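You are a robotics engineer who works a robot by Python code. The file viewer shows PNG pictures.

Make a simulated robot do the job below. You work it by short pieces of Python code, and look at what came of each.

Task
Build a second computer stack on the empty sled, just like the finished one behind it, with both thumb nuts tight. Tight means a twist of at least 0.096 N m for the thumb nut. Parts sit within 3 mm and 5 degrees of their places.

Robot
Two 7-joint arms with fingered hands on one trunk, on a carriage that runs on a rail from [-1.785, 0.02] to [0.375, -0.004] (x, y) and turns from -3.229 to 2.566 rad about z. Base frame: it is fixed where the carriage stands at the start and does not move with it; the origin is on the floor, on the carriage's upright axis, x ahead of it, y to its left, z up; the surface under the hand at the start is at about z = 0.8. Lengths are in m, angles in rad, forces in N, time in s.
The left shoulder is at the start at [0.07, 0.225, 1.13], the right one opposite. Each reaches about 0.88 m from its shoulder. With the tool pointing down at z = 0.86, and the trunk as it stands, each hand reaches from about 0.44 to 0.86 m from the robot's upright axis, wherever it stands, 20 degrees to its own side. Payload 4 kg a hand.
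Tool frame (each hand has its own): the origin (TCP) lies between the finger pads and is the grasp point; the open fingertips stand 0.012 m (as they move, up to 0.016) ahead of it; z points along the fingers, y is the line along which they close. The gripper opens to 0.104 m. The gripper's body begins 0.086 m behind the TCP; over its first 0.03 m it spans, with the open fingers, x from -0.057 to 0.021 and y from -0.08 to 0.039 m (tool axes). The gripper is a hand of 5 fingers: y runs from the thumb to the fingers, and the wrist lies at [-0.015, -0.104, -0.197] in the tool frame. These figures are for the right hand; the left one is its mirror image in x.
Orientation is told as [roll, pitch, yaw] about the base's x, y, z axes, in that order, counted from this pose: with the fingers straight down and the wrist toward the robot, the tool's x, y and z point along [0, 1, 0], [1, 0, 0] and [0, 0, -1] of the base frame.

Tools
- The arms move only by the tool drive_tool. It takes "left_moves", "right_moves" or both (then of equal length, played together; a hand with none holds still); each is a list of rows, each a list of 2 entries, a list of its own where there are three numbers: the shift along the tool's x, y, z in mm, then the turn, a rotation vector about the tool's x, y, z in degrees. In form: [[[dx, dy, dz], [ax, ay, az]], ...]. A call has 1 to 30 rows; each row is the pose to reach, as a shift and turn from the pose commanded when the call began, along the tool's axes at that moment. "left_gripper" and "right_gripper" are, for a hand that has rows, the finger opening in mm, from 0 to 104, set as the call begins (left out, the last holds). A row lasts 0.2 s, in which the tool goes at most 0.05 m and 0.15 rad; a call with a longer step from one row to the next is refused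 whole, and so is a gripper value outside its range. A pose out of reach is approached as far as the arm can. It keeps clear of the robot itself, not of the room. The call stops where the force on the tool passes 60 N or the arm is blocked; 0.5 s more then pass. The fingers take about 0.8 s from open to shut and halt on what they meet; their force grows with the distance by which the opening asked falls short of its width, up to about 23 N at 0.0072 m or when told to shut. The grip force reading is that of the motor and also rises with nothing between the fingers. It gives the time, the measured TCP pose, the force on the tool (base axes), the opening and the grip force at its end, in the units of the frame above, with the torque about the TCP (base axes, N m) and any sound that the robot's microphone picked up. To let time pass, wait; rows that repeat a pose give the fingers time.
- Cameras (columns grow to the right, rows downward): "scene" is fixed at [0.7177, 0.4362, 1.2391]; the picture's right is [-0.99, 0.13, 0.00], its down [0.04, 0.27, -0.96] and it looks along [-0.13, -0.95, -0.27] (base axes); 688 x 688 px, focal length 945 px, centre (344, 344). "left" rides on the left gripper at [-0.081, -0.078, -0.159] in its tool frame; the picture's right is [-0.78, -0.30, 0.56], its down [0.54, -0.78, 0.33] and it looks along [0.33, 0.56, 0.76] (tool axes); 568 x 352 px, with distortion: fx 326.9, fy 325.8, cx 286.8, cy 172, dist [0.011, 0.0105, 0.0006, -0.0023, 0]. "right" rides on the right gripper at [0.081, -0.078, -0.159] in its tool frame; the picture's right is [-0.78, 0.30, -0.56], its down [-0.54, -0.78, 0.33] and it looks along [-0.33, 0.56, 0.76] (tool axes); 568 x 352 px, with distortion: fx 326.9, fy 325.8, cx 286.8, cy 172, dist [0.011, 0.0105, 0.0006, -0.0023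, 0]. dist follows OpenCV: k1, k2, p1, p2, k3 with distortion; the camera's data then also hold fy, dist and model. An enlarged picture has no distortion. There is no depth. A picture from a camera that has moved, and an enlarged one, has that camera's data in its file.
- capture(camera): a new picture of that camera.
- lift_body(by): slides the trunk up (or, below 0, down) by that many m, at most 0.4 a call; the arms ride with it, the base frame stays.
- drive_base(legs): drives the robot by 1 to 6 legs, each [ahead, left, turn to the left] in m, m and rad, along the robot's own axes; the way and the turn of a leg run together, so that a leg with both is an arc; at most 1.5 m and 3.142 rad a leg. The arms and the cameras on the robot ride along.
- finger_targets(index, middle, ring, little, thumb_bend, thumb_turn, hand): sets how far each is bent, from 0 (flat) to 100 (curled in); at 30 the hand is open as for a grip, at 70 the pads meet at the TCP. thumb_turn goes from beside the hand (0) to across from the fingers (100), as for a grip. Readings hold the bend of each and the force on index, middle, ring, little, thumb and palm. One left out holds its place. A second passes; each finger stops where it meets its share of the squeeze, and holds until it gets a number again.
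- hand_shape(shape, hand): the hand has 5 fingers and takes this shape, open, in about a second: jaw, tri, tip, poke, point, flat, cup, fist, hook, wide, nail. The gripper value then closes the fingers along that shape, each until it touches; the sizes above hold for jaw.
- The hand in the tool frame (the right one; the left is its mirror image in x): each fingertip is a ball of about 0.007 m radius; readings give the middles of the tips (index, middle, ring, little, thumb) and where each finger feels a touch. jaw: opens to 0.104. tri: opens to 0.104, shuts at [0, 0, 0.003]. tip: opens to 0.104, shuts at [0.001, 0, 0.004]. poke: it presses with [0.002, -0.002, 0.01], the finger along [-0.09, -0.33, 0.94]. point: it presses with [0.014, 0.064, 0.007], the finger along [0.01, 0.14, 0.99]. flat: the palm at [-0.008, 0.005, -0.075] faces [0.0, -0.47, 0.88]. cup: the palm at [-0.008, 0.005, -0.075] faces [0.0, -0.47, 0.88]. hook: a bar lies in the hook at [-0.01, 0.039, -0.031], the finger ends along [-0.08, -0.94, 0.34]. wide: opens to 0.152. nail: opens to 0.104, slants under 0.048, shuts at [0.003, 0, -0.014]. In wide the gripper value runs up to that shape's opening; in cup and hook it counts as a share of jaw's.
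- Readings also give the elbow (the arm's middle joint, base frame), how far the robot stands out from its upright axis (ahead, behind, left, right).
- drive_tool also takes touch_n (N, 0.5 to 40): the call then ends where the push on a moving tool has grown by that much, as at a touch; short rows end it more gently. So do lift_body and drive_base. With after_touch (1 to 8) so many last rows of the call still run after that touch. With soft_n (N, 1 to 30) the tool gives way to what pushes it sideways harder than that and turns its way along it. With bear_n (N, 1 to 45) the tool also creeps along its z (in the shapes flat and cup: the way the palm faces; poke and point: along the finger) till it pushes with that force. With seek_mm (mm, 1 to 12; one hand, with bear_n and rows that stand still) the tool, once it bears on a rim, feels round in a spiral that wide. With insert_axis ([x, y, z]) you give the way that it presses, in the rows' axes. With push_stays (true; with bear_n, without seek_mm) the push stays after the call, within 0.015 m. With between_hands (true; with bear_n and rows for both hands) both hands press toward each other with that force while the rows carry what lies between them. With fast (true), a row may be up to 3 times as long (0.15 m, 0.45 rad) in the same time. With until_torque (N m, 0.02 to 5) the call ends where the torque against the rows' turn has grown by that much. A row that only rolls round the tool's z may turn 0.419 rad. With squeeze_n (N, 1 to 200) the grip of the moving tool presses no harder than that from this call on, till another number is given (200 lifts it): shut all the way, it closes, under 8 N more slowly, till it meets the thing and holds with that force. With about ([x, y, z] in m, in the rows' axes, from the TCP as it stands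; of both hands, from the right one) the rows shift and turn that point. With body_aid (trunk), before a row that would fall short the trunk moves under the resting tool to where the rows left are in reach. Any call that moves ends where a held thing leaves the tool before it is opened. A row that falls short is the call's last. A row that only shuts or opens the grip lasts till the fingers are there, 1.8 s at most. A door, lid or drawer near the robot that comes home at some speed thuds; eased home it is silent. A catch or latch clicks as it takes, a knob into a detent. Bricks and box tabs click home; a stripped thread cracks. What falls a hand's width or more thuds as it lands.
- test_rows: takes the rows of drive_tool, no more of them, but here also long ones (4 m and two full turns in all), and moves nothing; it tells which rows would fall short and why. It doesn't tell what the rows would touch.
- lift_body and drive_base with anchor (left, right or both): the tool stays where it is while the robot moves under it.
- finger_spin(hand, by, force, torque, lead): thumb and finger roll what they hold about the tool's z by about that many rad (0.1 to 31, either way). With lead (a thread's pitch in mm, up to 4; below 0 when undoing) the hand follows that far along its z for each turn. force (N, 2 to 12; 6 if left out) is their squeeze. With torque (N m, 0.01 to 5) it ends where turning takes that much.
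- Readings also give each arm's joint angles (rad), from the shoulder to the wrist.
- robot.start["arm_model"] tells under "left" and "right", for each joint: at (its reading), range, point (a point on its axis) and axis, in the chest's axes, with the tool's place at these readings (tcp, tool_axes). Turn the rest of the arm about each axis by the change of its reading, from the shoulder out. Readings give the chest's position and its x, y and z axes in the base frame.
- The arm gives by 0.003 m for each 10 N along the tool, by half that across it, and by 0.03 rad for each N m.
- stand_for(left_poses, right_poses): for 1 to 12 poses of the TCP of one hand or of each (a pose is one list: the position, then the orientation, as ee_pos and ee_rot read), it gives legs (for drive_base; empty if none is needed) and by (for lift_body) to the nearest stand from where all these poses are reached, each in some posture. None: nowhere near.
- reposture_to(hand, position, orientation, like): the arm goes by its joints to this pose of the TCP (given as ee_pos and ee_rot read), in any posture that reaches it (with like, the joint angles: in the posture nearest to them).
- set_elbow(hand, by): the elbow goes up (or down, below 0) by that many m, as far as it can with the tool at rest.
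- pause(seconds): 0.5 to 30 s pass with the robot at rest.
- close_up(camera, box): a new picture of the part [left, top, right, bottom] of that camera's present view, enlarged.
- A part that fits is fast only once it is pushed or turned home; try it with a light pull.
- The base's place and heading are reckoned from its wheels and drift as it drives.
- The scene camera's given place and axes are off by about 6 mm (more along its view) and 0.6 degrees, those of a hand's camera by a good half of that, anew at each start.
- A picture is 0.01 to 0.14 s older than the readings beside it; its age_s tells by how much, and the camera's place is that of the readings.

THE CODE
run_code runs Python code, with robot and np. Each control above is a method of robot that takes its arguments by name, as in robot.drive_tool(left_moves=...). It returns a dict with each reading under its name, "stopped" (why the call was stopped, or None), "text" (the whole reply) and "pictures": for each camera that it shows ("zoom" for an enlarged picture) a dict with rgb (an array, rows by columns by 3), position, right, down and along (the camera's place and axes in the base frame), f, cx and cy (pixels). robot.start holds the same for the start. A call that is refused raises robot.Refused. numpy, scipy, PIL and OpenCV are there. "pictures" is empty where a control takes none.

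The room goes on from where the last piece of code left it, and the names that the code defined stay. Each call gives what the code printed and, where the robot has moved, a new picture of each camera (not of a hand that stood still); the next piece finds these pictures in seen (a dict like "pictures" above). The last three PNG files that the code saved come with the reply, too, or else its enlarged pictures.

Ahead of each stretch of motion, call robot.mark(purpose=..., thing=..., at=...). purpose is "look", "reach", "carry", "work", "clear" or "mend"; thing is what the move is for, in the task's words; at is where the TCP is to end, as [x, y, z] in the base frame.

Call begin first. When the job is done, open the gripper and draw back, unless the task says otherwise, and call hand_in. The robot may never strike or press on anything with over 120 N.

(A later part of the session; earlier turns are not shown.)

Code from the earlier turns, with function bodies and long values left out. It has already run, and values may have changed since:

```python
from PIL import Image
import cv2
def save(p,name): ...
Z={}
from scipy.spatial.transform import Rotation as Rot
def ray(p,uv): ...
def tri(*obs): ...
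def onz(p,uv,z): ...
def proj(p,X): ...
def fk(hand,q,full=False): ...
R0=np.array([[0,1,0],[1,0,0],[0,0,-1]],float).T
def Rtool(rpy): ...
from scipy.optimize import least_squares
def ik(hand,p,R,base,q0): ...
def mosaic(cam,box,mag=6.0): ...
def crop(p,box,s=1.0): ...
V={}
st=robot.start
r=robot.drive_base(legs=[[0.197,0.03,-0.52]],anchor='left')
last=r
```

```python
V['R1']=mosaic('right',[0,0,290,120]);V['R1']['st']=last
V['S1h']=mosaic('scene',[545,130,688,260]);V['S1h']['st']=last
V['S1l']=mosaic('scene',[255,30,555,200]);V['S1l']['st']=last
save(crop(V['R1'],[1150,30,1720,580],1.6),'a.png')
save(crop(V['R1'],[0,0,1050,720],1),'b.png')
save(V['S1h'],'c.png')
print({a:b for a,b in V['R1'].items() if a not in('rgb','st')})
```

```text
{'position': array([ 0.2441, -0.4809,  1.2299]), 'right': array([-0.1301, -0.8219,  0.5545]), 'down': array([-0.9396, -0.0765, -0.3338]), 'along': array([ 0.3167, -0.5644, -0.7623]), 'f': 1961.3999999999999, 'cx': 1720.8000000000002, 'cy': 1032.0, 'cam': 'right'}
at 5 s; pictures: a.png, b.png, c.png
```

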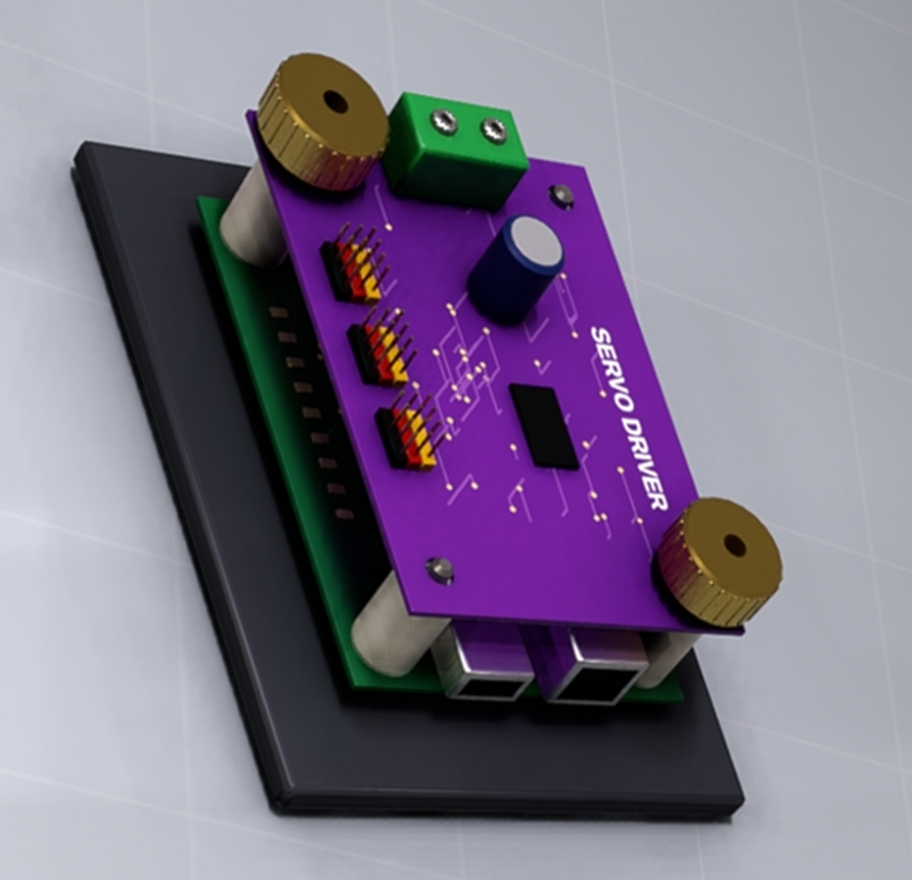

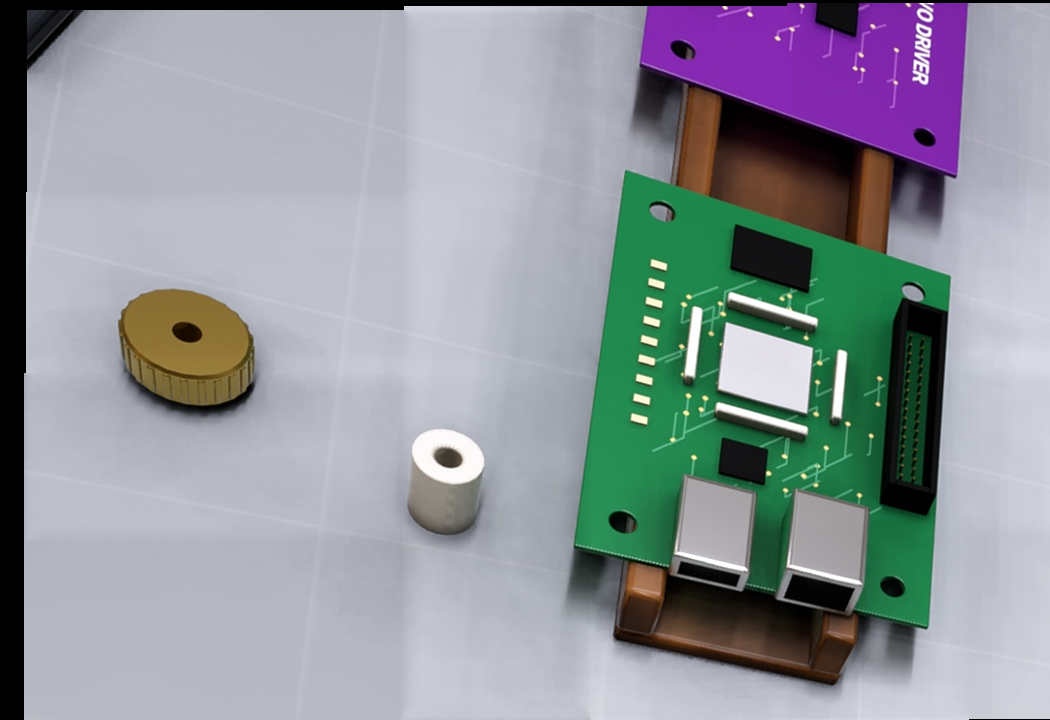

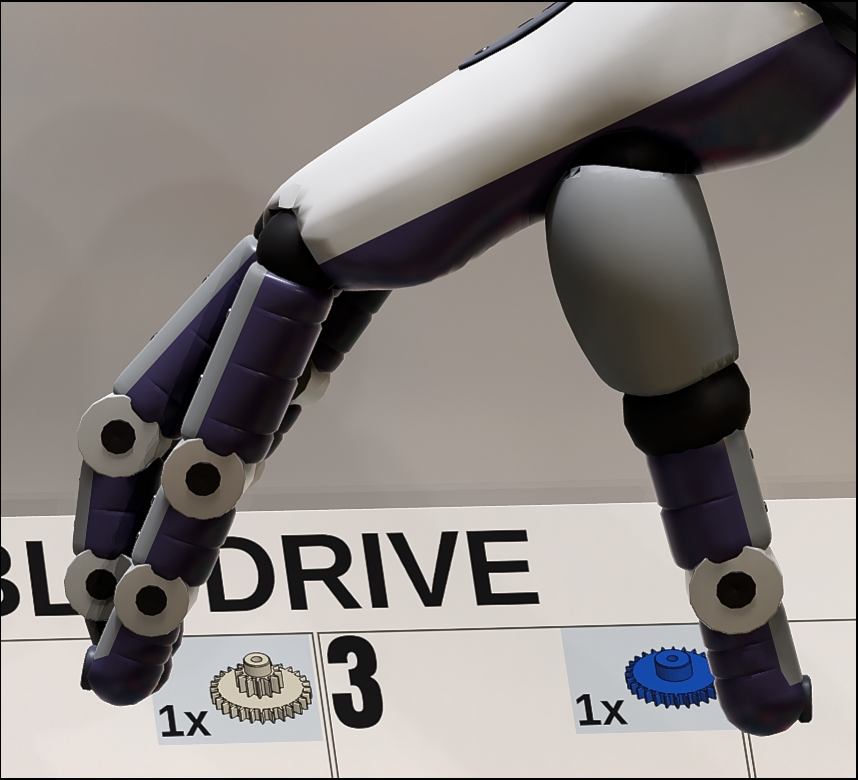

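```python
from scipy.ndimage import map_coordinates,gaussian_filter
def projN(p,X):
    X=np.asarray(X,float)-p['position']
    z=X@p['along']
    return np.stack([p['cx']+p['f']*(X@p['right'])/z,p['cy']+p['f']*(X@p['down'])/z],-1)
def samp(p,uv):
    im=np.asarray(p['rgb'])
    return np.stack([map_coordinates(im[...,c],[uv[...,1],uv[...,0]],order=1,mode='nearest',output=np.float32) for c in range(3)],-1)
def rect(p,c,half,res=0.0001,yaw=0):
    """top view around c (3D) on its horizontal plane; picture right=-x, down=+y (as the scene camera) turned by yaw"""
    n=int(half/res);g=np.arange(-n,n+1)*res
    ex=-np.array([np.cos(yaw),np.sin(yaw),0]);ey=np.array([-np.sin(yaw),np.cos(yaw),0])
    X=np.asarray(c)+g[None,:,None]*ex+g[:,None,None]*ey
    return samp(p,projN(p,X)).astype(np.uint8)
def circ(p,uv,z,r0,w=0.0009,it=4,fixr=False,arc=None):
    c=onz(p,uv,z);r=r0
    th=np.linspace(0,2*np.pi,72,endpoint=False)
    if arc is not None: th=np.linspace(arc[0],arc[1],48)
    D=np.stack([np.cos(th),np.sin(th),0*th],-1)
    for k in range(it):
        ww=w*(1 if k<2 else 0.5)
        rr=np.linspace(r-ww,r+ww,41)
        I=samp(p,projN(p,c+rr[None,:,None]*D[:,None,:]))
        I=gaussian_filter(I,(0.6,1.5,0),mode='nearest')
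        G=np.linalg.norm(np.gradient(I,axis=1),axis=2)
        j=G.argmax(1);E=c+rr[j][:,None]*D;wt=np.sqrt(np.minimum(G.max(1),np.median(G.max(1))*1.5)/G.max())
        s=least_squares(lambda x:wt*(np.hypot(E[:,0]*1000-x[0],E[:,1]*1000-x[1])-(r0*1000 if fixr else x[2])),[c[0]*1000,c[1]*1000,r*1000],loss='cauchy',f_scale=0.1)
        c=np.array([s.x[0]/1000,s.x[1]/1000,z]);r=r0 if fixr else s.x[2]/1000
    return projN(p,c),c,r,projN(p,c+r*D)
def tile(p,uv,half=40,s=2.5,pts=None,label=''):
    q=crop(p,[uv[0]-half,uv[1]-half,uv[0]+half,uv[1]+half],s);im=np.ascontiguousarray(q['rgb'])
    o=np.array([int(round(uv[0]-half)),int(round(uv[1]-half))])
    if pts is not None:
        for e in pts[::3]: cv2.circle(im,tuple(np.round((e-o)*s).astype(int).tolist()),1,(255,0,0),-1)
    cv2.drawMarker(im,tuple(np.round((np.array(uv)-o)*s).astype(int).tolist()),(255,255,0),cv2.MARKER_CROSS,9,1)
    cv2.putText(im,label,(2,12),0,0.42,(0,255,255),1)
    return cv2.resize(im,(int(2*half*s),int(2*half*s)))
def sheet(ts,name,n=6):
    while len(ts)%n: ts=ts+[np.zeros_like(ts[0])]
    Image.fromarray(np.vstack([np.hstack(ts[i:i+n]) for i in range(0,len(ts),n)])).save(name)
OBS={}  # (view,point)->uv
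def z2s(n,uv):  # from an early scene zoom to the S0 mosaic
    a=Z[n];b=V['S0'];return ((uv[0]-a['cx'])/a['f']*b['f']+b['cx'],(uv[1]-a['cy'])/a['f']*b['f']+b['cy'])
RAD=dict(g=0.0025,p=0.0025,s=0.006,n=0.002,f=0.002)
ZZ=dict(g=0.818,p=0.818,s=0.818,n=0.81,f=0.845)
picks={'S0':dict(gA=z2s('boards2',(140,354)),gB=z2s('boards2',(119,260)),gD=z2s('boards2',(517,341)),
 pA=z2s('boards',(174,375)),pC=z2s('boards',(546,267)),pD=z2s('boards',(557,362)),
 s1=z2s('left',(389,451)),s2=z2s('boards',(235,463)),s3=z2s('boards2',(506,414)),s4=z2s('boards',(72,217)),
 n1=z2s('nuts',(123,251)),n2=z2s('nuts',(548,427)),fA=z2s('fin',(200,317)),fC=z2s('fin',(443,215))),
 'R0':dict(gA=(939,933),gB=(1089,1049),gC=(982,1296),gD=(812,1177),pA=(1098,626),pB=(1226,738),pD=(1001,812),s1=(598,13),s2=(973,573),s3=(713,1083),n1=((206-110)*6,154*6),n2=((134-110)*6,155*6)),
 'R1':dict(gA=(662,211),gB=(913,292),gC=(893,586),gD=(623,521),pD=(683,49),pC=(924,136),s3=(448,456),n1=(186,331),fA=(1150+335/1.6,30+101/1.6),fC=(1150+735/1.6,30+545/1.6))}
def fitall(picks,name='a.png',w=0.0009):
    ts=[]
    for v,d in picks.items():
        for k,uv in d.items():
            u,c,r,E=circ(V[v],uv,ZZ[k[0]],RAD[k[0]],w=w)
            OBS[v,k]=u;ts.append(tile(V[v],u,pts=E,label=f'{v} {k} r{r*1000:.2f}'))
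    sheet(ts,name)
fitall(picks)
```

```text
at 5 s; pictures: a.png
```

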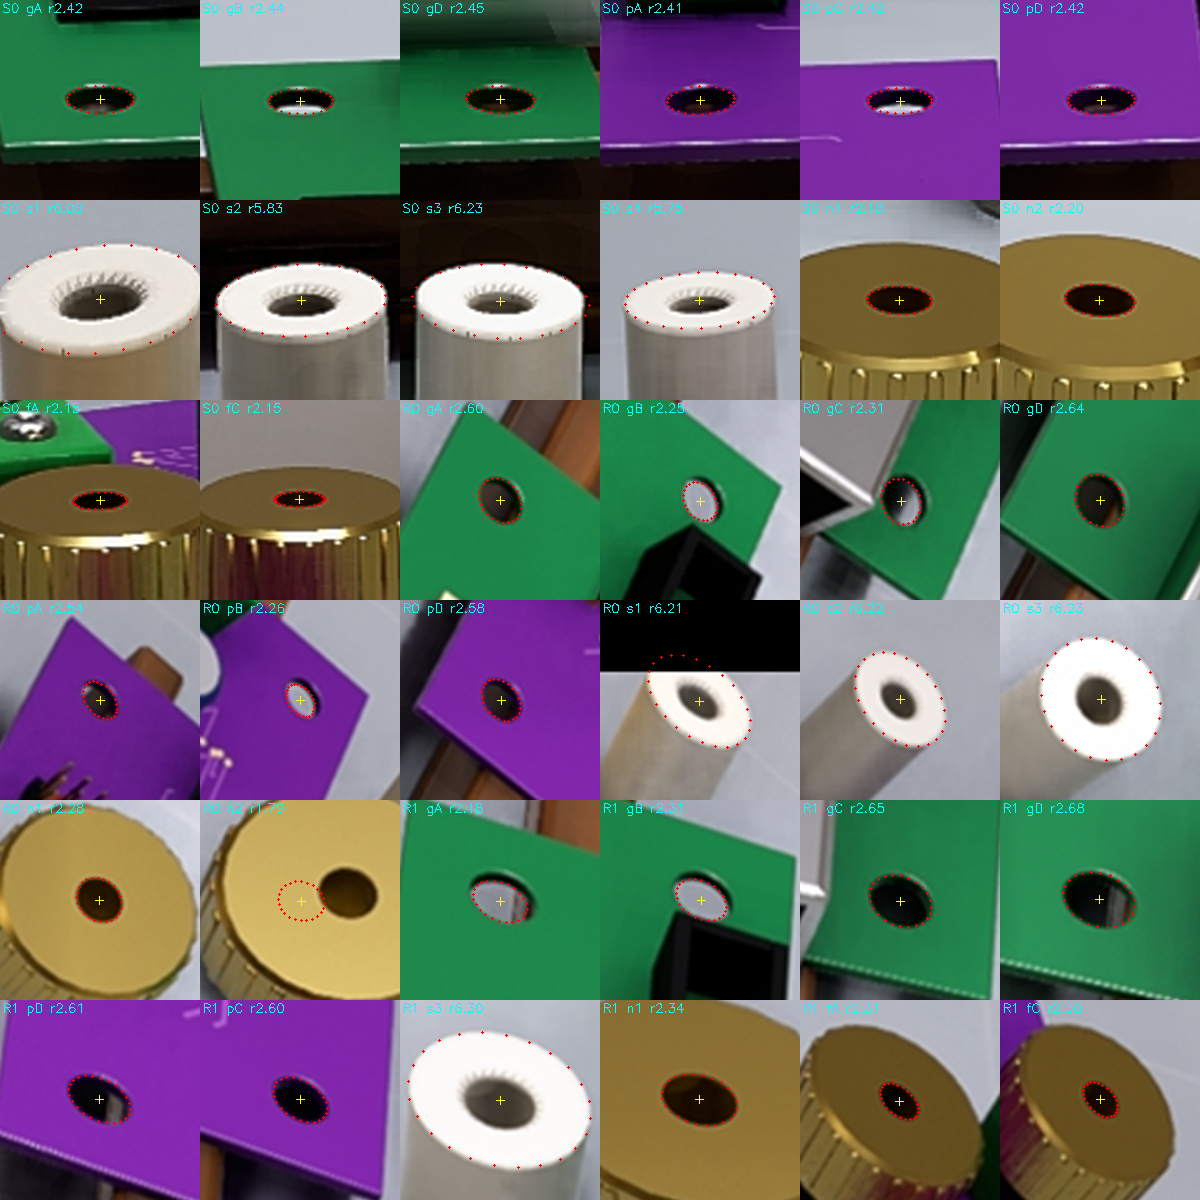

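```python
def circ2(p,uv,z,r0,w=0.0011,it=4,thr=0.3):
    c=onz(p,uv,z);r=r0
    th=np.linspace(0,2*np.pi,72,endpoint=False);D=np.stack([np.cos(th),np.sin(th),0*th],-1)
    for k in range(it):
        rr=np.linspace(r-w,r+w,61)
        I=samp(p,projN(p,c+rr[None,:,None]*D[:,None,:]))
        ref=np.median(I[:,-4:].reshape(-1,3),0);rc=ref-ref.mean()
        A=((I-I.mean(2,keepdims=True))@rc)/(rc@rc)
        E=[]
        for i in range(len(th)):
            j=np.where(A[i]<0.55)[0]
            if len(j)==0 or j[-1]>=60: continue
            j=j[-1];t=(0.55-A[i,j])/(A[i,j+1]-A[i,j]);E.append(c+(rr[j]+t*(rr[1]-rr[0]))*D[i])
        E=np.array(E)
        s=least_squares(lambda x:np.hypot(E[:,0]*1000-x[0],E[:,1]*1000-x[1])-x[2],[c[0]*1000,c[1]*1000,r*1000],loss='cauchy',f_scale=0.1)
        c=np.array([s.x[0]/1000,s.x[1]/1000,z]);r=s.x[2]/1000
    return projN(p,c),c,r,projN(p,c+r*D)
RAD['s']=0.0062
def fitall(picks,name='a.png',w=0.0009):
    ts=[]
    for v,dd in picks.items():
        for k,uv in dd.items():
            try:
                if k[0] in 'gp' and V[v]['cam']!='scene': u,c,r,E=circ2(V[v],uv,ZZ[k[0]],RAD[k[0]])
                else: u,c,r,E=circ(V[v],uv,ZZ[k[0]],RAD[k[0]],w=w)
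            except Exception as e:
                print('fail',v,k);continue
            OBS[v,k]=u;ts.append(tile(V[v],u,half=int(max(40,1.3*np.abs(E-u).max())),s=100/int(max(40,1.3*np.abs(E-u).max())),pts=E,label=f'{v} {k} r{r*1000:.2f}'))
    ts=[cv2.resize(t,(200,200)) for t in ts]
    sheet(ts,name)
picks['R0']['n2']=(163,927)
fitall({k:picks[k] for k in('R0','R1')})
r=robot.capture(camera='right')
print(r.keys());print(r['text'])
print({a:b for a,b in r['pictures']['right'].items() if a!='rgb'})
print({a:b for a,b in seen['right'].items() if a!='rgb'})
```

```text
dict_keys(['stopped', 'text', 'taken', 'pictures'])
taken
{'position': array([ 0.2441, -0.4809,  1.2299]), 'right': array([-0.1301, -0.8219,  0.5545]), 'down': array([-0.9396, -0.0765, -0.3338]), 'along': array([ 0.3167, -0.5644, -0.7623]), 'f': 326.9, 'cx': 286.8, 'cy': 172.0, 'fy': 325.8, 'dist': array([ 0.011 ,  0.0105,  0.0006, -0.0023,  0.    ]), 'model': 'radial', 'age_s': 0.051}
{'position': array([ 0.2441, -0.4809,  1.2299]), 'right': array([-0.1301, -0.8219,  0.5545]), 'down': array([-0.9396, -0.0765, -0.3338]), 'along': array([ 0.3167, -0.5644, -0.7623]), 'f': 326.9, 'cx': 286.8, 'cy': 172.0, 'fy': 325.8, 'dist': array([ 0.011 ,  0.0105,  0.0006, -0.0023,  0.    ]), 'model': 'radial', 'age_s': 0.051}
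at 5 s; pictures: a.png
```

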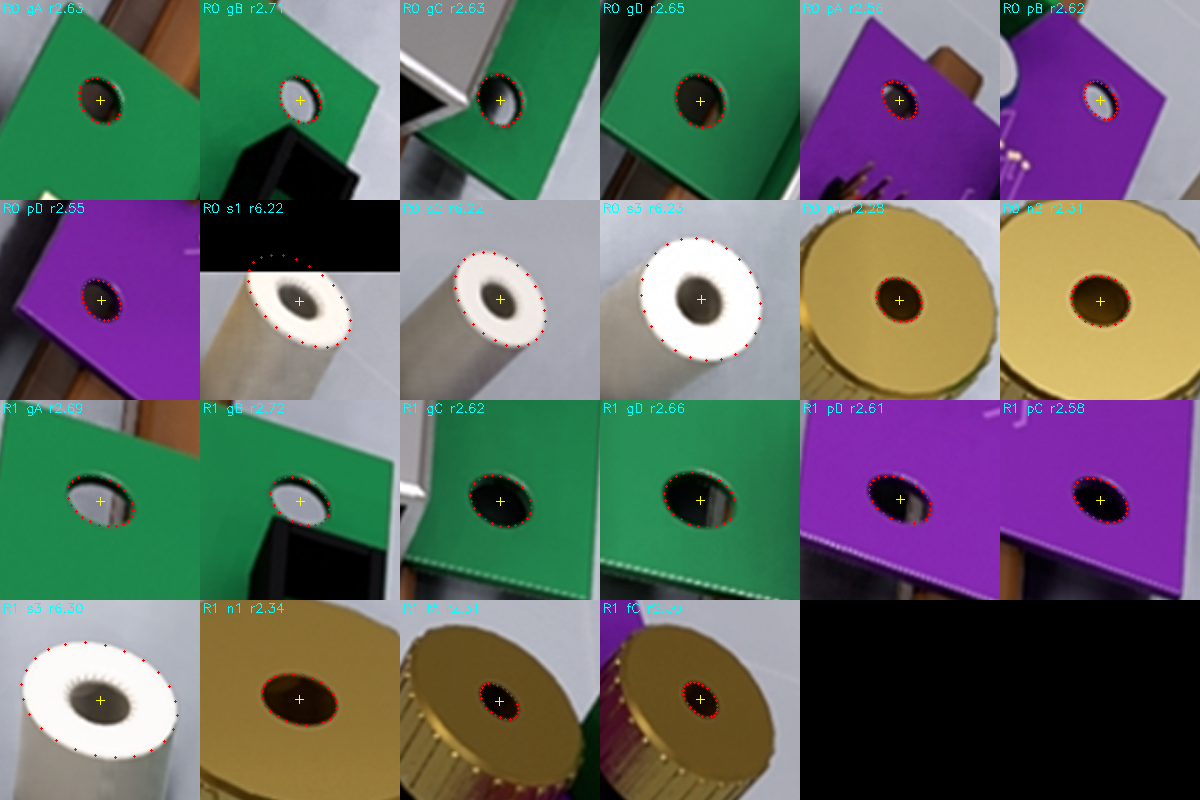

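```python
V['S0h']['st']=robot.start;V['S0l']['st']=robot.start;V['R0']['st']=robot.start
def ball(p,uv,r,arc,w=10):
    c=np.array(uv,float);th=np.linspace(np.radians(arc[0]),np.radians(arc[1]),40);D=np.stack([np.cos(th),np.sin(th)],-1)
    for k in range(4):
        rr=np.linspace(r-w,r+w,61)
        I=gaussian_filter(samp(p,c+rr[None,:,None]*D[:,None,:]),(0,1.5,0));G=np.linalg.norm(np.gradient(I,axis=1),axis=2)
        E=c+rr[G.argmax(1)][:,None]*D
        s=least_squares(lambda x:np.hypot(*(E-x[:2]).T)-x[2],[*c,r],loss='cauchy',f_scale=1);c=s.x[:2];r=s.x[2]
    return c,r,E
TIPS=[];ts=[]
for v,h,i,uv,r0,arc in [('S0h','right',4,(821,668),47,(60,200)),('S0h','right',0,(170,703),42,(0,130)),('S1h','right',4,(762,692),43,(50,190)),('S1h','right',0,(124,670),37,(20,150)),('S0l','left',4,(1587,775),94,(50,190)),('S1l','left',4,(1590,782),94,(50,190))]:
    c,r,E=ball(V[v],uv,r0,arc);st=V[v]['st']
    X=np.array(st[h+'_ee_pos'])+Rtool(st[h+'_ee_rot'])@np.array(st[h+'_fingertips'][i])
    print(v,i,c,r,'r mm',r/V[v]['f']*((X-V[v]['position'])@V[v]['along'])*1000,projN(V[v],X))
    TIPS.append((v,X,c));ts.append(cv2.resize(tile(V[v],c,half=int(r*1.6),s=2,pts=np.repeat(E,3,0)),(200,200)))
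sheet(ts,'a.png')
for nm,st,p in (('R0',robot.start,V['R0']),('R1',last,V['R1'])):
    R=Rtool(st['right_ee_rot']);print(R.T@(p['position']-st['right_ee_pos']),R.T@p['right'],R.T@p['down'],R.T@p['along'])
V['R1t']=mosaic('right',[200,100,420,352]);save(crop(V['R1t'],[0,0,1320,1512],0.7),'b.png')
```

```text
S0h 4 [824.1264 665.3413] 50.44224417089554 r mm 8.606588278382404 [767.5407 601.2663]
S0h 0 [167.6777 700.1966] 44.06838103382359 r mm 7.357272302122178 [116.7346 627.9175]
S1h 4 [762.811  687.6362] 47.566015838112186 r mm 8.919711058741425 [709.16  623.147]
S1h 0 [122.3365 653.8099] 50.740292910987215 r mm 9.848968209970696 [ 75.4533 594.6407]
S0l 4 [1590.079   777.7874] 93.00830474733125 r mm 8.075785534786844 [1534.7808  679.9917]
S1l 4 [1585.2379  781.1734] 92.30259522379491 r mm 8.03603990756034 [1540.8484  692.247 ]
[ 0.0819 -0.0799 -0.1591] [-0.7759  0.2972 -0.5566] [-0.535  -0.7774  0.3308] [-0.3344  0.5545  0.7622]
[ 0.0835 -0.0785 -0.1603] [-0.777   0.2978 -0.5545] [-0.5356 -0.7758  0.3338] [-0.3308  0.5563  0.7623]
at 5 s; pictures: a.png, b.png
```

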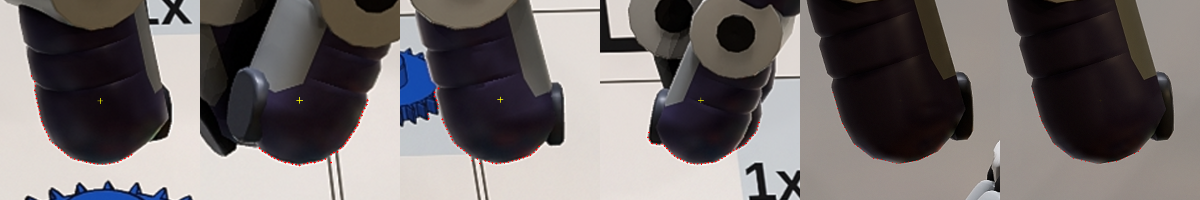

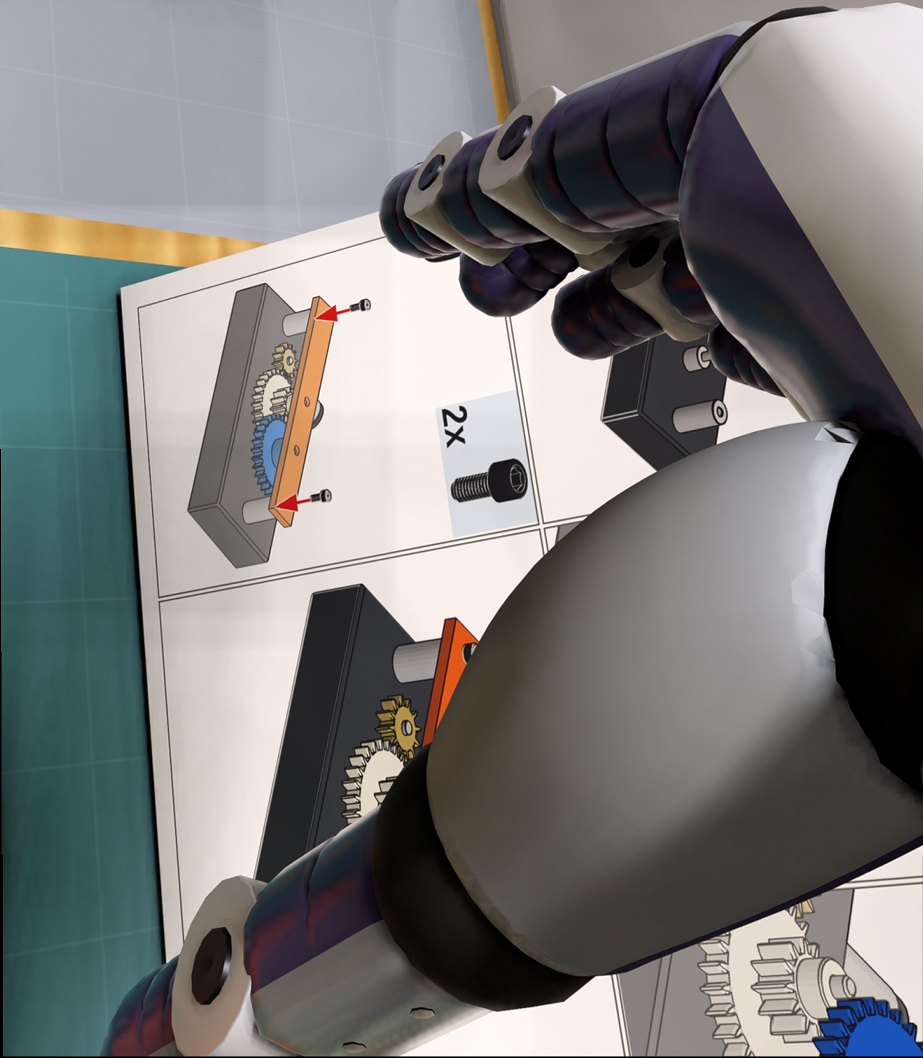

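```python
TIPS=[t for i,t in enumerate(TIPS) if i!=3]
HT=[];ts=[]
stt=last
for i,uv,r0,arc in [(0,(430/0.7,210/0.7),68,(110,230)),(2,(500/0.7,277/0.7),60,(50,190)),(3,(597/0.7,317/0.7),62,(70,210))]:
    c,r,E=ball(V['R1t'],uv,r0,arc)
    HT.append((V['R1t'],np.array(stt['right_fingertips'][i]),c));print(i,c,r)
    ts.append(cv2.resize(tile(V['R1t'],c,half=int(r*1.6),s=2,pts=np.repeat(E,3,0)),(200,200)))
sheet(ts,'a.png')
def camR(p):
    R=np.stack([p['right'],p['down'],p['along']],1);return Rot.from_matrix(R).as_matrix()
def mount0():
    Ts=[];Rs=[]
    for k,p in V.items():
        if p['cam']=='right' and 'st' in p:
            R=Rtool(p['st']['right_ee_rot']);Ts.append(R.T@(p['position']-p['st']['right_ee_pos']));Rs.append(R.T@camR(p))
    Ts+= [np.array([0.081,-0.078,-0.159])]*3
    return np.mean(Ts,0),Rot.from_matrix(np.array(Rs)).mean().as_matrix()
MT,MR=mount0()
def toolpose(p):
    """tool pose of a view: mean of the pose reading and the one behind the camera's place"""
    st=p['st'];R1=Rtool(st['right_ee_rot']);p1=np.array(st['right_ee_pos'])
    R2=camR(p)@MR.T;p2=p['position']-R2@MT
    return 0.75*p1+0.25*p2,Rot.from_matrix(np.array([R1,R2])).mean([0.75,0.25]).as_matrix()
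def rv(x): return Rot.from_rotvec(x).as_matrix()
def setcam(p,pos,R):
    q=dict(p);q['position']=pos;q['right'],q['down'],q['along']=R.T;return q
PRE={'R0','S0h','S0l'}
CAL={};PT={}
LEVEL=[['gA','gB','gC','gD','pA','pB','pC','pD'],['s1','s2','s3','s4'],['n1','n2'],['fA','fC']]
SIG={}
def BA(verbose=True):
    hv=sorted({v for v,k in OBS if V[v]['cam']=='right'});names=sorted({k for v,k in OBS})
    TP={v:toolpose(V[v]) for v in hv}
    n0=15+6*len(hv)
    def cams(x):
        C={};Rp=rv([0,0,x[14]]);tp=np.array([x[12],x[13],0])
        sc=V['S0'];Rs=rv(x[3:6])@camR(sc);ps=sc['position']+x[0:3]
        mt=MT+x[6:9];mr=rv(x[9:12])@MR;T={}
        for i,v in enumerate(hv):
            dx=x[15+6*i:21+6*i];p,R=TP[v];p=p+dx[:3];R=rv(dx[3:])@R
            if v in PRE: p=Rp@p+tp;R=Rp@R
            C[v]=(p+R@mt,R@mr);T[v]=(p,R)
        return C,(ps,Rs),(mt,mr),(Rp,tp),T
    def pj(p,pos,R,X):
        y=R.T@(X-pos);return np.array([p['cx']+p['f']*y[0]/y[2],p['cy']+p['f']*y[1]/y[2]]),y[2]
    def f(x,det=False):
        C,Sc,M,Pp,T=cams(x);X=dict(zip(names,x[n0:].reshape(-1,3)));res=[];D=[]
        for (v,k),uv in OBS.items():
            u,z=pj(V[v],*(C[v] if v in C else Sc),X[k]);e=(u-uv)*z/V[v]['f']*1000;res+=list(e/SIG.get(k,0.12));D.append((v,k,e))
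        for v,Xt,uv in TIPS:
            if v in PRE: Xt=Pp[0]@Xt+Pp[1]
            u,z=pj(V[v],*Sc,Xt);e=(u-uv)*z/V[v]['f']*1000;res+=list(e/1.0);D.append((v,'tip',e))
        for p,Xt,uv in HT:
            u,z=pj(p,*M,Xt);e=(u-uv)*z/p['f']*1000;res+=list(e/0.8);D.append(('hand','tip',e))
        for g in LEVEL:
            zs=np.array([X[k][2] for k in g if k in X])
            if len(zs)>1: res+=list((zs-zs.mean())/0.0001)
        res+=list(x[0:3]/0.007)+list(x[3:6]/0.009)+list(x[6:9]/0.003)+list(x[9:12]/0.006)+list(x[12:15]/[0.003,0.003,0.005])
        for i in range(len(hv)): res+=list(x[15+6*i:18+6*i]/0.0005)+list(x[18+6*i:21+6*i]/0.0012)
        res+=list((x[n0:]-x0[n0:])/0.1)
        return D if det else np.array(res)
    x0=np.zeros(n0+3*len(names))
    for i,k in enumerate(names):
        v=[v for v,kk in OBS if kk==k][-1]
        x0[n0+3*i:n0+3*i+3]=PT[k] if k in PT else onz(V[v],OBS[v,k],ZZ.get(k[0],0.82))
    s=least_squares(f,x0,x_scale=0.001,loss='soft_l1',f_scale=2)
    x=s.x;C,Sc,M,Pp,T=cams(x);cov=np.linalg.inv(s.jac.T@s.jac);sd=np.sqrt(np.diag(cov))
    CAL.update(C=C,S=Sc,M=M,T=T)
    for i,k in enumerate(names): PT[k]=x[n0+3*i:n0+3*i+3]
    if verbose:
        print('scene',x[:6],'\nmount',x[6:12],'sd',sd[6:12],'\npre',x[12:15])
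        for i,v in enumerate(hv): print(v,x[15+6*i:21+6*i])
        for i,k in enumerate(names): print(k,PT[k],sd[n0+3*i:n0+3*i+3]*1000)
        D=f(x,True);print('rms',np.sqrt(np.mean([e@e for v,k,e in D if k!='tip'])))
        print([(v,k,np.round(e,2).tolist()) for v,k,e in D if np.abs(e).max()>0.25])
def cv_(v):
    p=V[v] if isinstance(v,str) else v
    if p['cam']=='scene': return setcam(p,*CAL['S'])
    if isinstance(v,str) and v in CAL['C']: return setcam(p,*CAL['C'][v])
    t,R=toolpose(p);return setcam(p,t+R@CAL['M'][0],R@CAL['M'][1])
BA()
```

```text
0 [607.588  302.7795] 66.80390660874669
2 [716.7512 390.9504] 61.610628161234764
3 [845.8186 454.37  ] 59.063718381148156
scene [ 0.0019  0.0035  0.0029 -0.0131 -0.0073  0.006 ] 
mount [-0.0102  0.0054  0.0036  0.0101 -0.0079  0.009 ] sd [0.0014 0.0008 0.0018 0.0026 0.002  0.003 ] 
pre [ 0.0002  0.0043 -0.0024]
R0 [-0.0004  0.0003 -0.0006  0.0007  0.0006 -0.0004]
R1 [ 0.0003 -0.0002 -0.0001 -0.0007  0.0003  0.0003]
fA [ 0.654  -0.698   0.8475] [2.153  2.1768 1.5349]
fC [ 0.5872 -0.7682  0.8474] [1.94   2.4539 1.5416]
gA [ 0.5768 -0.5369  0.8194] [1.5966 1.6756 1.6442]
gB [ 0.5736 -0.5898  0.8193] [1.6443 1.7726 1.6464]
gC [ 0.4927 -0.5849  0.8193] [1.2908 1.6749 1.647 ]
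gD [ 0.4961 -0.532   0.8193] [1.2424 1.5684 1.6428]
n1 [ 0.5258 -0.4575  0.81  ] [1.2981 1.5773 1.6876]
n2 [ 0.4704 -0.3814  0.8101] [1.0304 1.5978 1.6892]
pA [ 0.7037 -0.5448  0.8194] [2.2086 1.8916 1.6481]
pB [ 0.7003 -0.5975  0.8193] [2.2774 1.9664 1.6476]
pC [ 0.62   -0.5926  0.8193] [1.8641 1.8357 1.6477]
pD [ 0.6232 -0.5398  0.8194] [1.8161 1.7482 1.6458]
s1 [ 0.7779 -0.3346  0.8167] [2.3716 2.2749 1.6703]
s2 [ 0.693  -0.5039  0.8168] [2.1137 1.846  1.6629]
s3 [ 0.5053 -0.501   0.8167] [1.2496 1.5476 1.658 ]
s4 [ 0.7243 -0.6457  0.8167] [2.4259 2.315  1.666 ]
rms 0.057598733617701445
[('S0h', 'tip', [0.61, 1.31]), ('S0h', 'tip', [1.34, 0.76]), ('S1h', 'tip', [-1.66, 0.24]), ('S1l', 'tip', [0.05, 0.34]), ('hand', 'tip', [-8.84, -3.28]), ('hand', 'tip', [5.94, 3.42]), ('hand', 'tip', [14.13, -0.1])]
at 5 s; pictures: a.png
```

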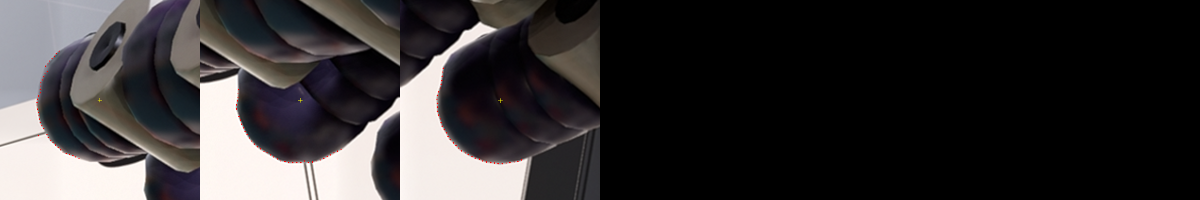

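```python
HT=[(HT[j][0],np.array(stt['right_fingertips'][j]),HT[j][2]) for j in range(3)]
BA()
def frame(pre):
    A,B,C,D=[PT[pre+k] for k in 'ABCD']
    c=(A+B+C+D)/4;ex=(A-D+B-C)/2;ey=(A-B+D-C)/2
    yaw=np.arctan2(ex[1]+ -ey[0]*np.linalg.norm(ey)/np.linalg.norm(ex),ex[0]+ey[1]*np.linalg.norm(ey)/np.linalg.norm(ex))
    return c,yaw,np.linalg.norm(ex),np.linalg.norm(ey)
gc,gy,_,_=frame('g');print(frame('g'),frame('p'))
Image.fromarray(rect(cv_('R1'),gc,0.055,0.00011,gy)).save('a.png')
pc,py,_,_=frame('p')
Image.fromarray(rect(cv_('R0'),pc,0.055,0.00011,py)).save('b.png')
```

```text
scene [ 0.0009  0.0021  0.0035 -0.011  -0.0052  0.0078] 
mount [-0.0036  0.0055  0.0098  0.0028 -0.0054  0.0037] sd [0.0009 0.0007 0.001  0.0019 0.0019 0.0027] 
pre [ 0.      0.0004 -0.0005]
R0 [ 0.0001 -0.      0.0001  0.0001 -0.0004 -0.0004]
R1 [-0.     -0.     -0.0002  0.      0.0006  0.0002]
fA [ 0.6549 -0.6873  0.8499] [1.9938 1.4201 1.3989]
fC [ 0.5889 -0.7565  0.8499] [1.7806 1.6097 1.4051]
gA [ 0.5779 -0.529   0.8219] [1.4763 1.1352 1.4935]
gB [ 0.5749 -0.581   0.8219] [1.5161 1.136  1.495 ]
gC [ 0.495  -0.5765  0.8219] [1.164  1.0233 1.4961]
gD [ 0.498  -0.5245  0.8219] [1.1288 1.0258 1.4902]
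n1 [ 0.527  -0.4511  0.8125] [1.1974 1.1897 1.5334]
n2 [ 0.4717 -0.3766  0.8126] [0.9441 1.3279 1.536 ]
pA [ 0.7038 -0.5362  0.8219] [2.0565 1.3488 1.497 ]
pB [ 0.7008 -0.5882  0.8219] [2.123  1.3616 1.4967]
pC [ 0.6209 -0.5837  0.8219] [1.7273 1.2084 1.4969]
pD [ 0.6239 -0.5317  0.8219] [1.6858 1.2091 1.4955]
s1 [ 0.7769 -0.328   0.8193] [2.2181 1.9541 1.5167]
s2 [ 0.693  -0.4959  0.8194] [1.9694 1.3651 1.5102]
s3 [ 0.5069 -0.494   0.8193] [1.1422 1.0733 1.5043]
s4 [ 0.7243 -0.6353  0.8193] [2.2527 1.635  1.513 ]
rms 0.028296199542228315
[('S0h', 'tip', [-0.47, 0.6]), ('S0h', 'tip', [0.43, -0.18]), ('S1h', 'tip', [-0.32, 0.06]), ('S0l', 'tip', [-0.56, -0.39]), ('S1l', 'tip', [0.38, 0.35])]
(array([ 0.5364, -0.5528,  0.8219]), np.float64(-0.05651594087777011), np.float64(0.08007494316579368), np.float64(0.052101019820270135)) (array([ 0.6624, -0.5599,  0.8219]), np.float64(-0.05709136550067241), np.float64(0.08003477872278532), np.float64(0.052088878003819734))
at 5 s; pictures: a.png, b.png
```

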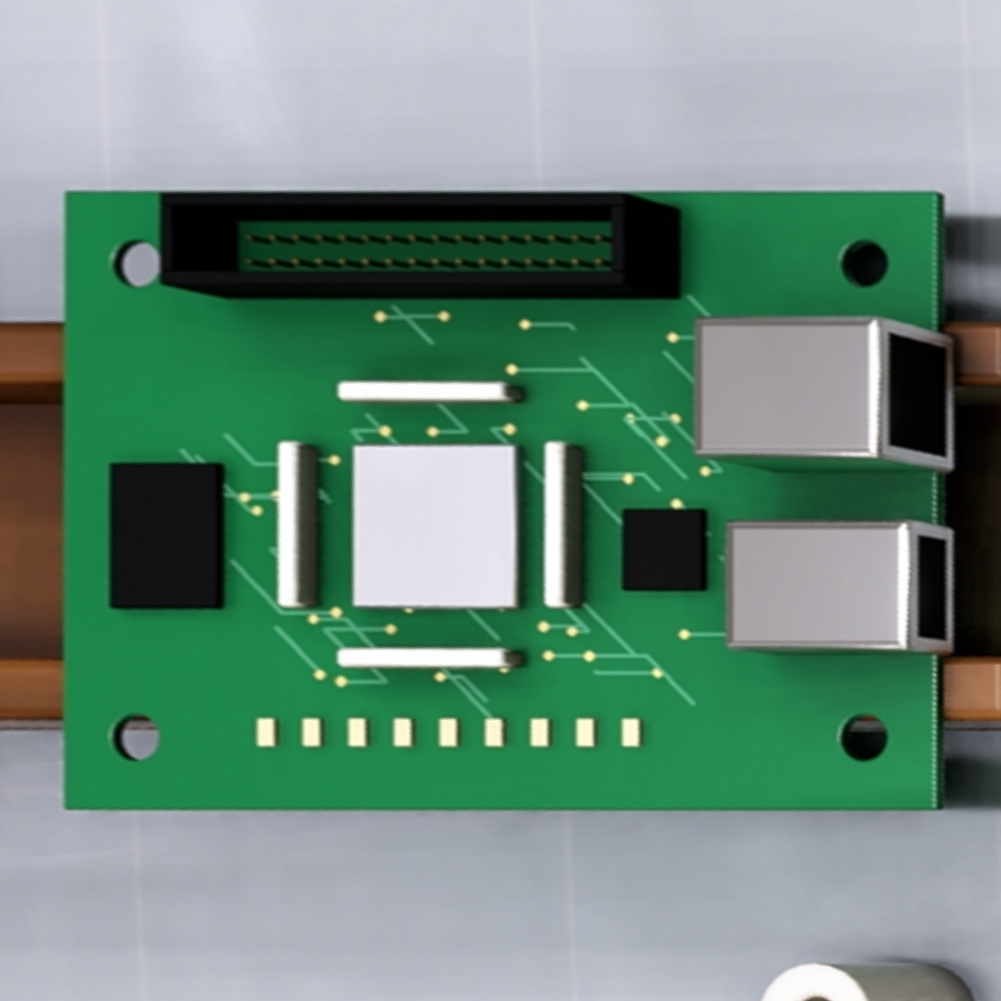

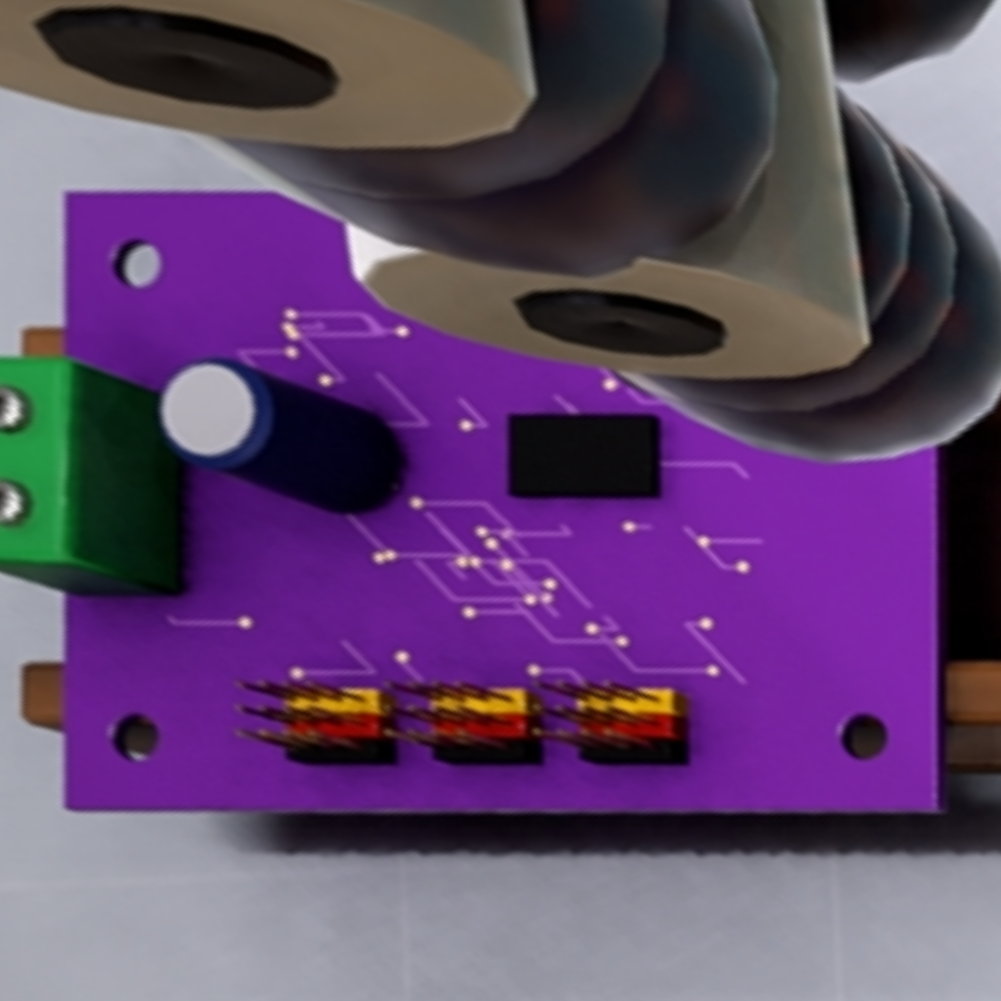

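```python
from scipy.spatial.transform import Slerp
from scipy.interpolate import CubicSpline,PchipInterpolator
CMD=dict(p=np.array(last['right_ee_pos']),R=Rtool(last['right_ee_rot']))
def Ry(deg): return Rtool([0,0,np.radians(deg)])
def rpy(R): return Rot.from_matrix(R@R0.T).as_euler('xyz')
def torow(p,R):
    return [(CMD['R'].T@(np.array(p)-CMD['p'])*1000).tolist(),np.degrees(Rot.from_matrix(CMD['R'].T@R).as_rotvec()).tolist()]
def path(wps,step=0.035,rstep=0.13,rad=0.02,ease=True,nmin=1):
    """poses along a polyline with rounded corners; wps: list of (p,R)"""
    P=[CMD['p']]+[np.array(w[0],float) for w in wps];Rs=[CMD['R']]+[w[1] for w in wps]
    L=[max(np.linalg.norm(P[i+1]-P[i])/step,Rot.from_matrix(Rs[i].T@Rs[i+1]).magnitude()/rstep,1e-4) for i in range(len(wps))]
    s=np.r_[0,np.cumsum(L)];sl=Slerp(s,Rot.from_matrix(np.array(Rs)));P=np.array(P)
    def pos(u):
        for i in range(1,len(P)-1):
            a=min(rad/max(np.linalg.norm(P[i]-P[i-1]),1e-6),0.5)*L[i-1];b=min(rad/max(np.linalg.norm(P[i+1]-P[i]),1e-6),0.5)*L[i]
            if s[i]-a<u<s[i]+b:
                t=(u-s[i]+a)/(a+b);p0=P[i]+(P[i-1]-P[i])*a/L[i-1];p2=P[i]+(P[i+1]-P[i])*b/L[i]
                return (1-t)**2*p0+2*t*(1-t)*P[i]+t*t*p2
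        return np.array([np.interp(u,s,P[:,k]) for k in range(3)])
    n=max(nmin,int(np.ceil(s[-1]-1e-6)))
    while True:
        w=np.ones(n+(2 if ease and n>1 else 0))
        if ease and n>1: w[0]=0.5;w[-1]=0.3;w[-2]=0.7 if len(w)>3 else w[-2]
        u=np.minimum(np.cumsum(w)/w.sum()*s[-1],s[-1])
        out=[(pos(x),sl(x).as_matrix()) for x in u]
        pp=[(CMD['p'],CMD['R'])]+out
        if all(np.linalg.norm(pp[i+1][0]-pp[i][0])<0.049 and Rot.from_matrix(pp[i][1].T@pp[i+1][1]).magnitude()<0.148 for i in range(len(out))): return out
        n+=1
def show(r):
    print('t',r['time_s'],'stopped:',r['stopped'],'| pos',r['right_ee_pos'],'rot deg',np.round(np.degrees(r['right_ee_rot']),2),'| cmd',CMD['p'],np.round(np.degrees(rpy(CMD['R'])),2))
    print('  F',r['right_contact_force'],'T',r['right_torque'],'gap',r['right_finger_gap'],'grip',r['right_grip_force'],'ff',r['right_finger forces'],'bend',r['right_bend'])
    print('  tips',r['right_fingertips'],'\n  q',r['right_joint angles'],'elbow',r['right_elbow'],'chest',r['chest position'])
    ex=[l for l in r['text'].split('\n') if not l.startswith(('left_','right_ee','right_contact_force:','right_torque:','right_finger_gap','right_grip_force','right_shape','right_bend','right_finger forces','right_fingertips','right_joint','right_elbow','time_s','trunk travel','robot x','stands out','chest'))]
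    if ex: print('  >>',ex)
def sync(r=None):
    r=r or last;CMD['p']=np.array(r['right_ee_pos']);CMD['R']=Rtool(r['right_ee_rot'])
def run(poses,grip=None,quiet=False,**kw):
    global last
    rows=[torow(*q) for q in poses]
    if grip is not None: kw['right_gripper']=grip
    r=robot.drive_tool(right_moves=rows,**kw);last=r
    CMD['p'],CMD['R']=np.array(poses[-1][0]),poses[-1][1]
    if not quiet: show(r)
    return r
def test(poses): print(robot.test_rows(right_moves=[torow(*q) for q in poses])['text'])
yg=np.degrees(gy)-90
hov=np.array([gc[0],gc[1],0.862])
ps=path([(hov+[0,0,0.03],Ry(yg)),(hov,Ry(yg))],rad=0.03)
print(len(ps));test(ps)
test(ps[-1:]+[(hov-[0,0,0.04],Ry(yg)),(hov+[0,0,0.02],Ry(yg)),([0.66,-0.39,0.88],Ry(-111)),([0.66,-0.39,0.815],Ry(-111))])
```

```text
13
every row is in reach
right fingertips at the last pose, as now bent (base frame): [[0.54, -0.611, 0.858], [0.523, -0.611, 0.857], [0.506, -0.61, 0.861], [0.491, -0.607, 0.88], [0.541, -0.494, 0.859]]
right hand would fall short: row 2, 4, 5 (row 2: joint 1, 2 at its end (1 is at the shoulder); short by 0.009 m and 0.0 rad; another posture of the arm reaches the last pose; with body_aid the robot looks for a place from which the rows are in reach)
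right fingertips at the last pose, as now bent (base frame): [[0.646, -0.446, 0.811], [0.629, -0.441, 0.81], [0.613, -0.435, 0.814], [0.6, -0.427, 0.833], [0.682, -0.334, 0.812]]
at 5 s; pictures: scene
```

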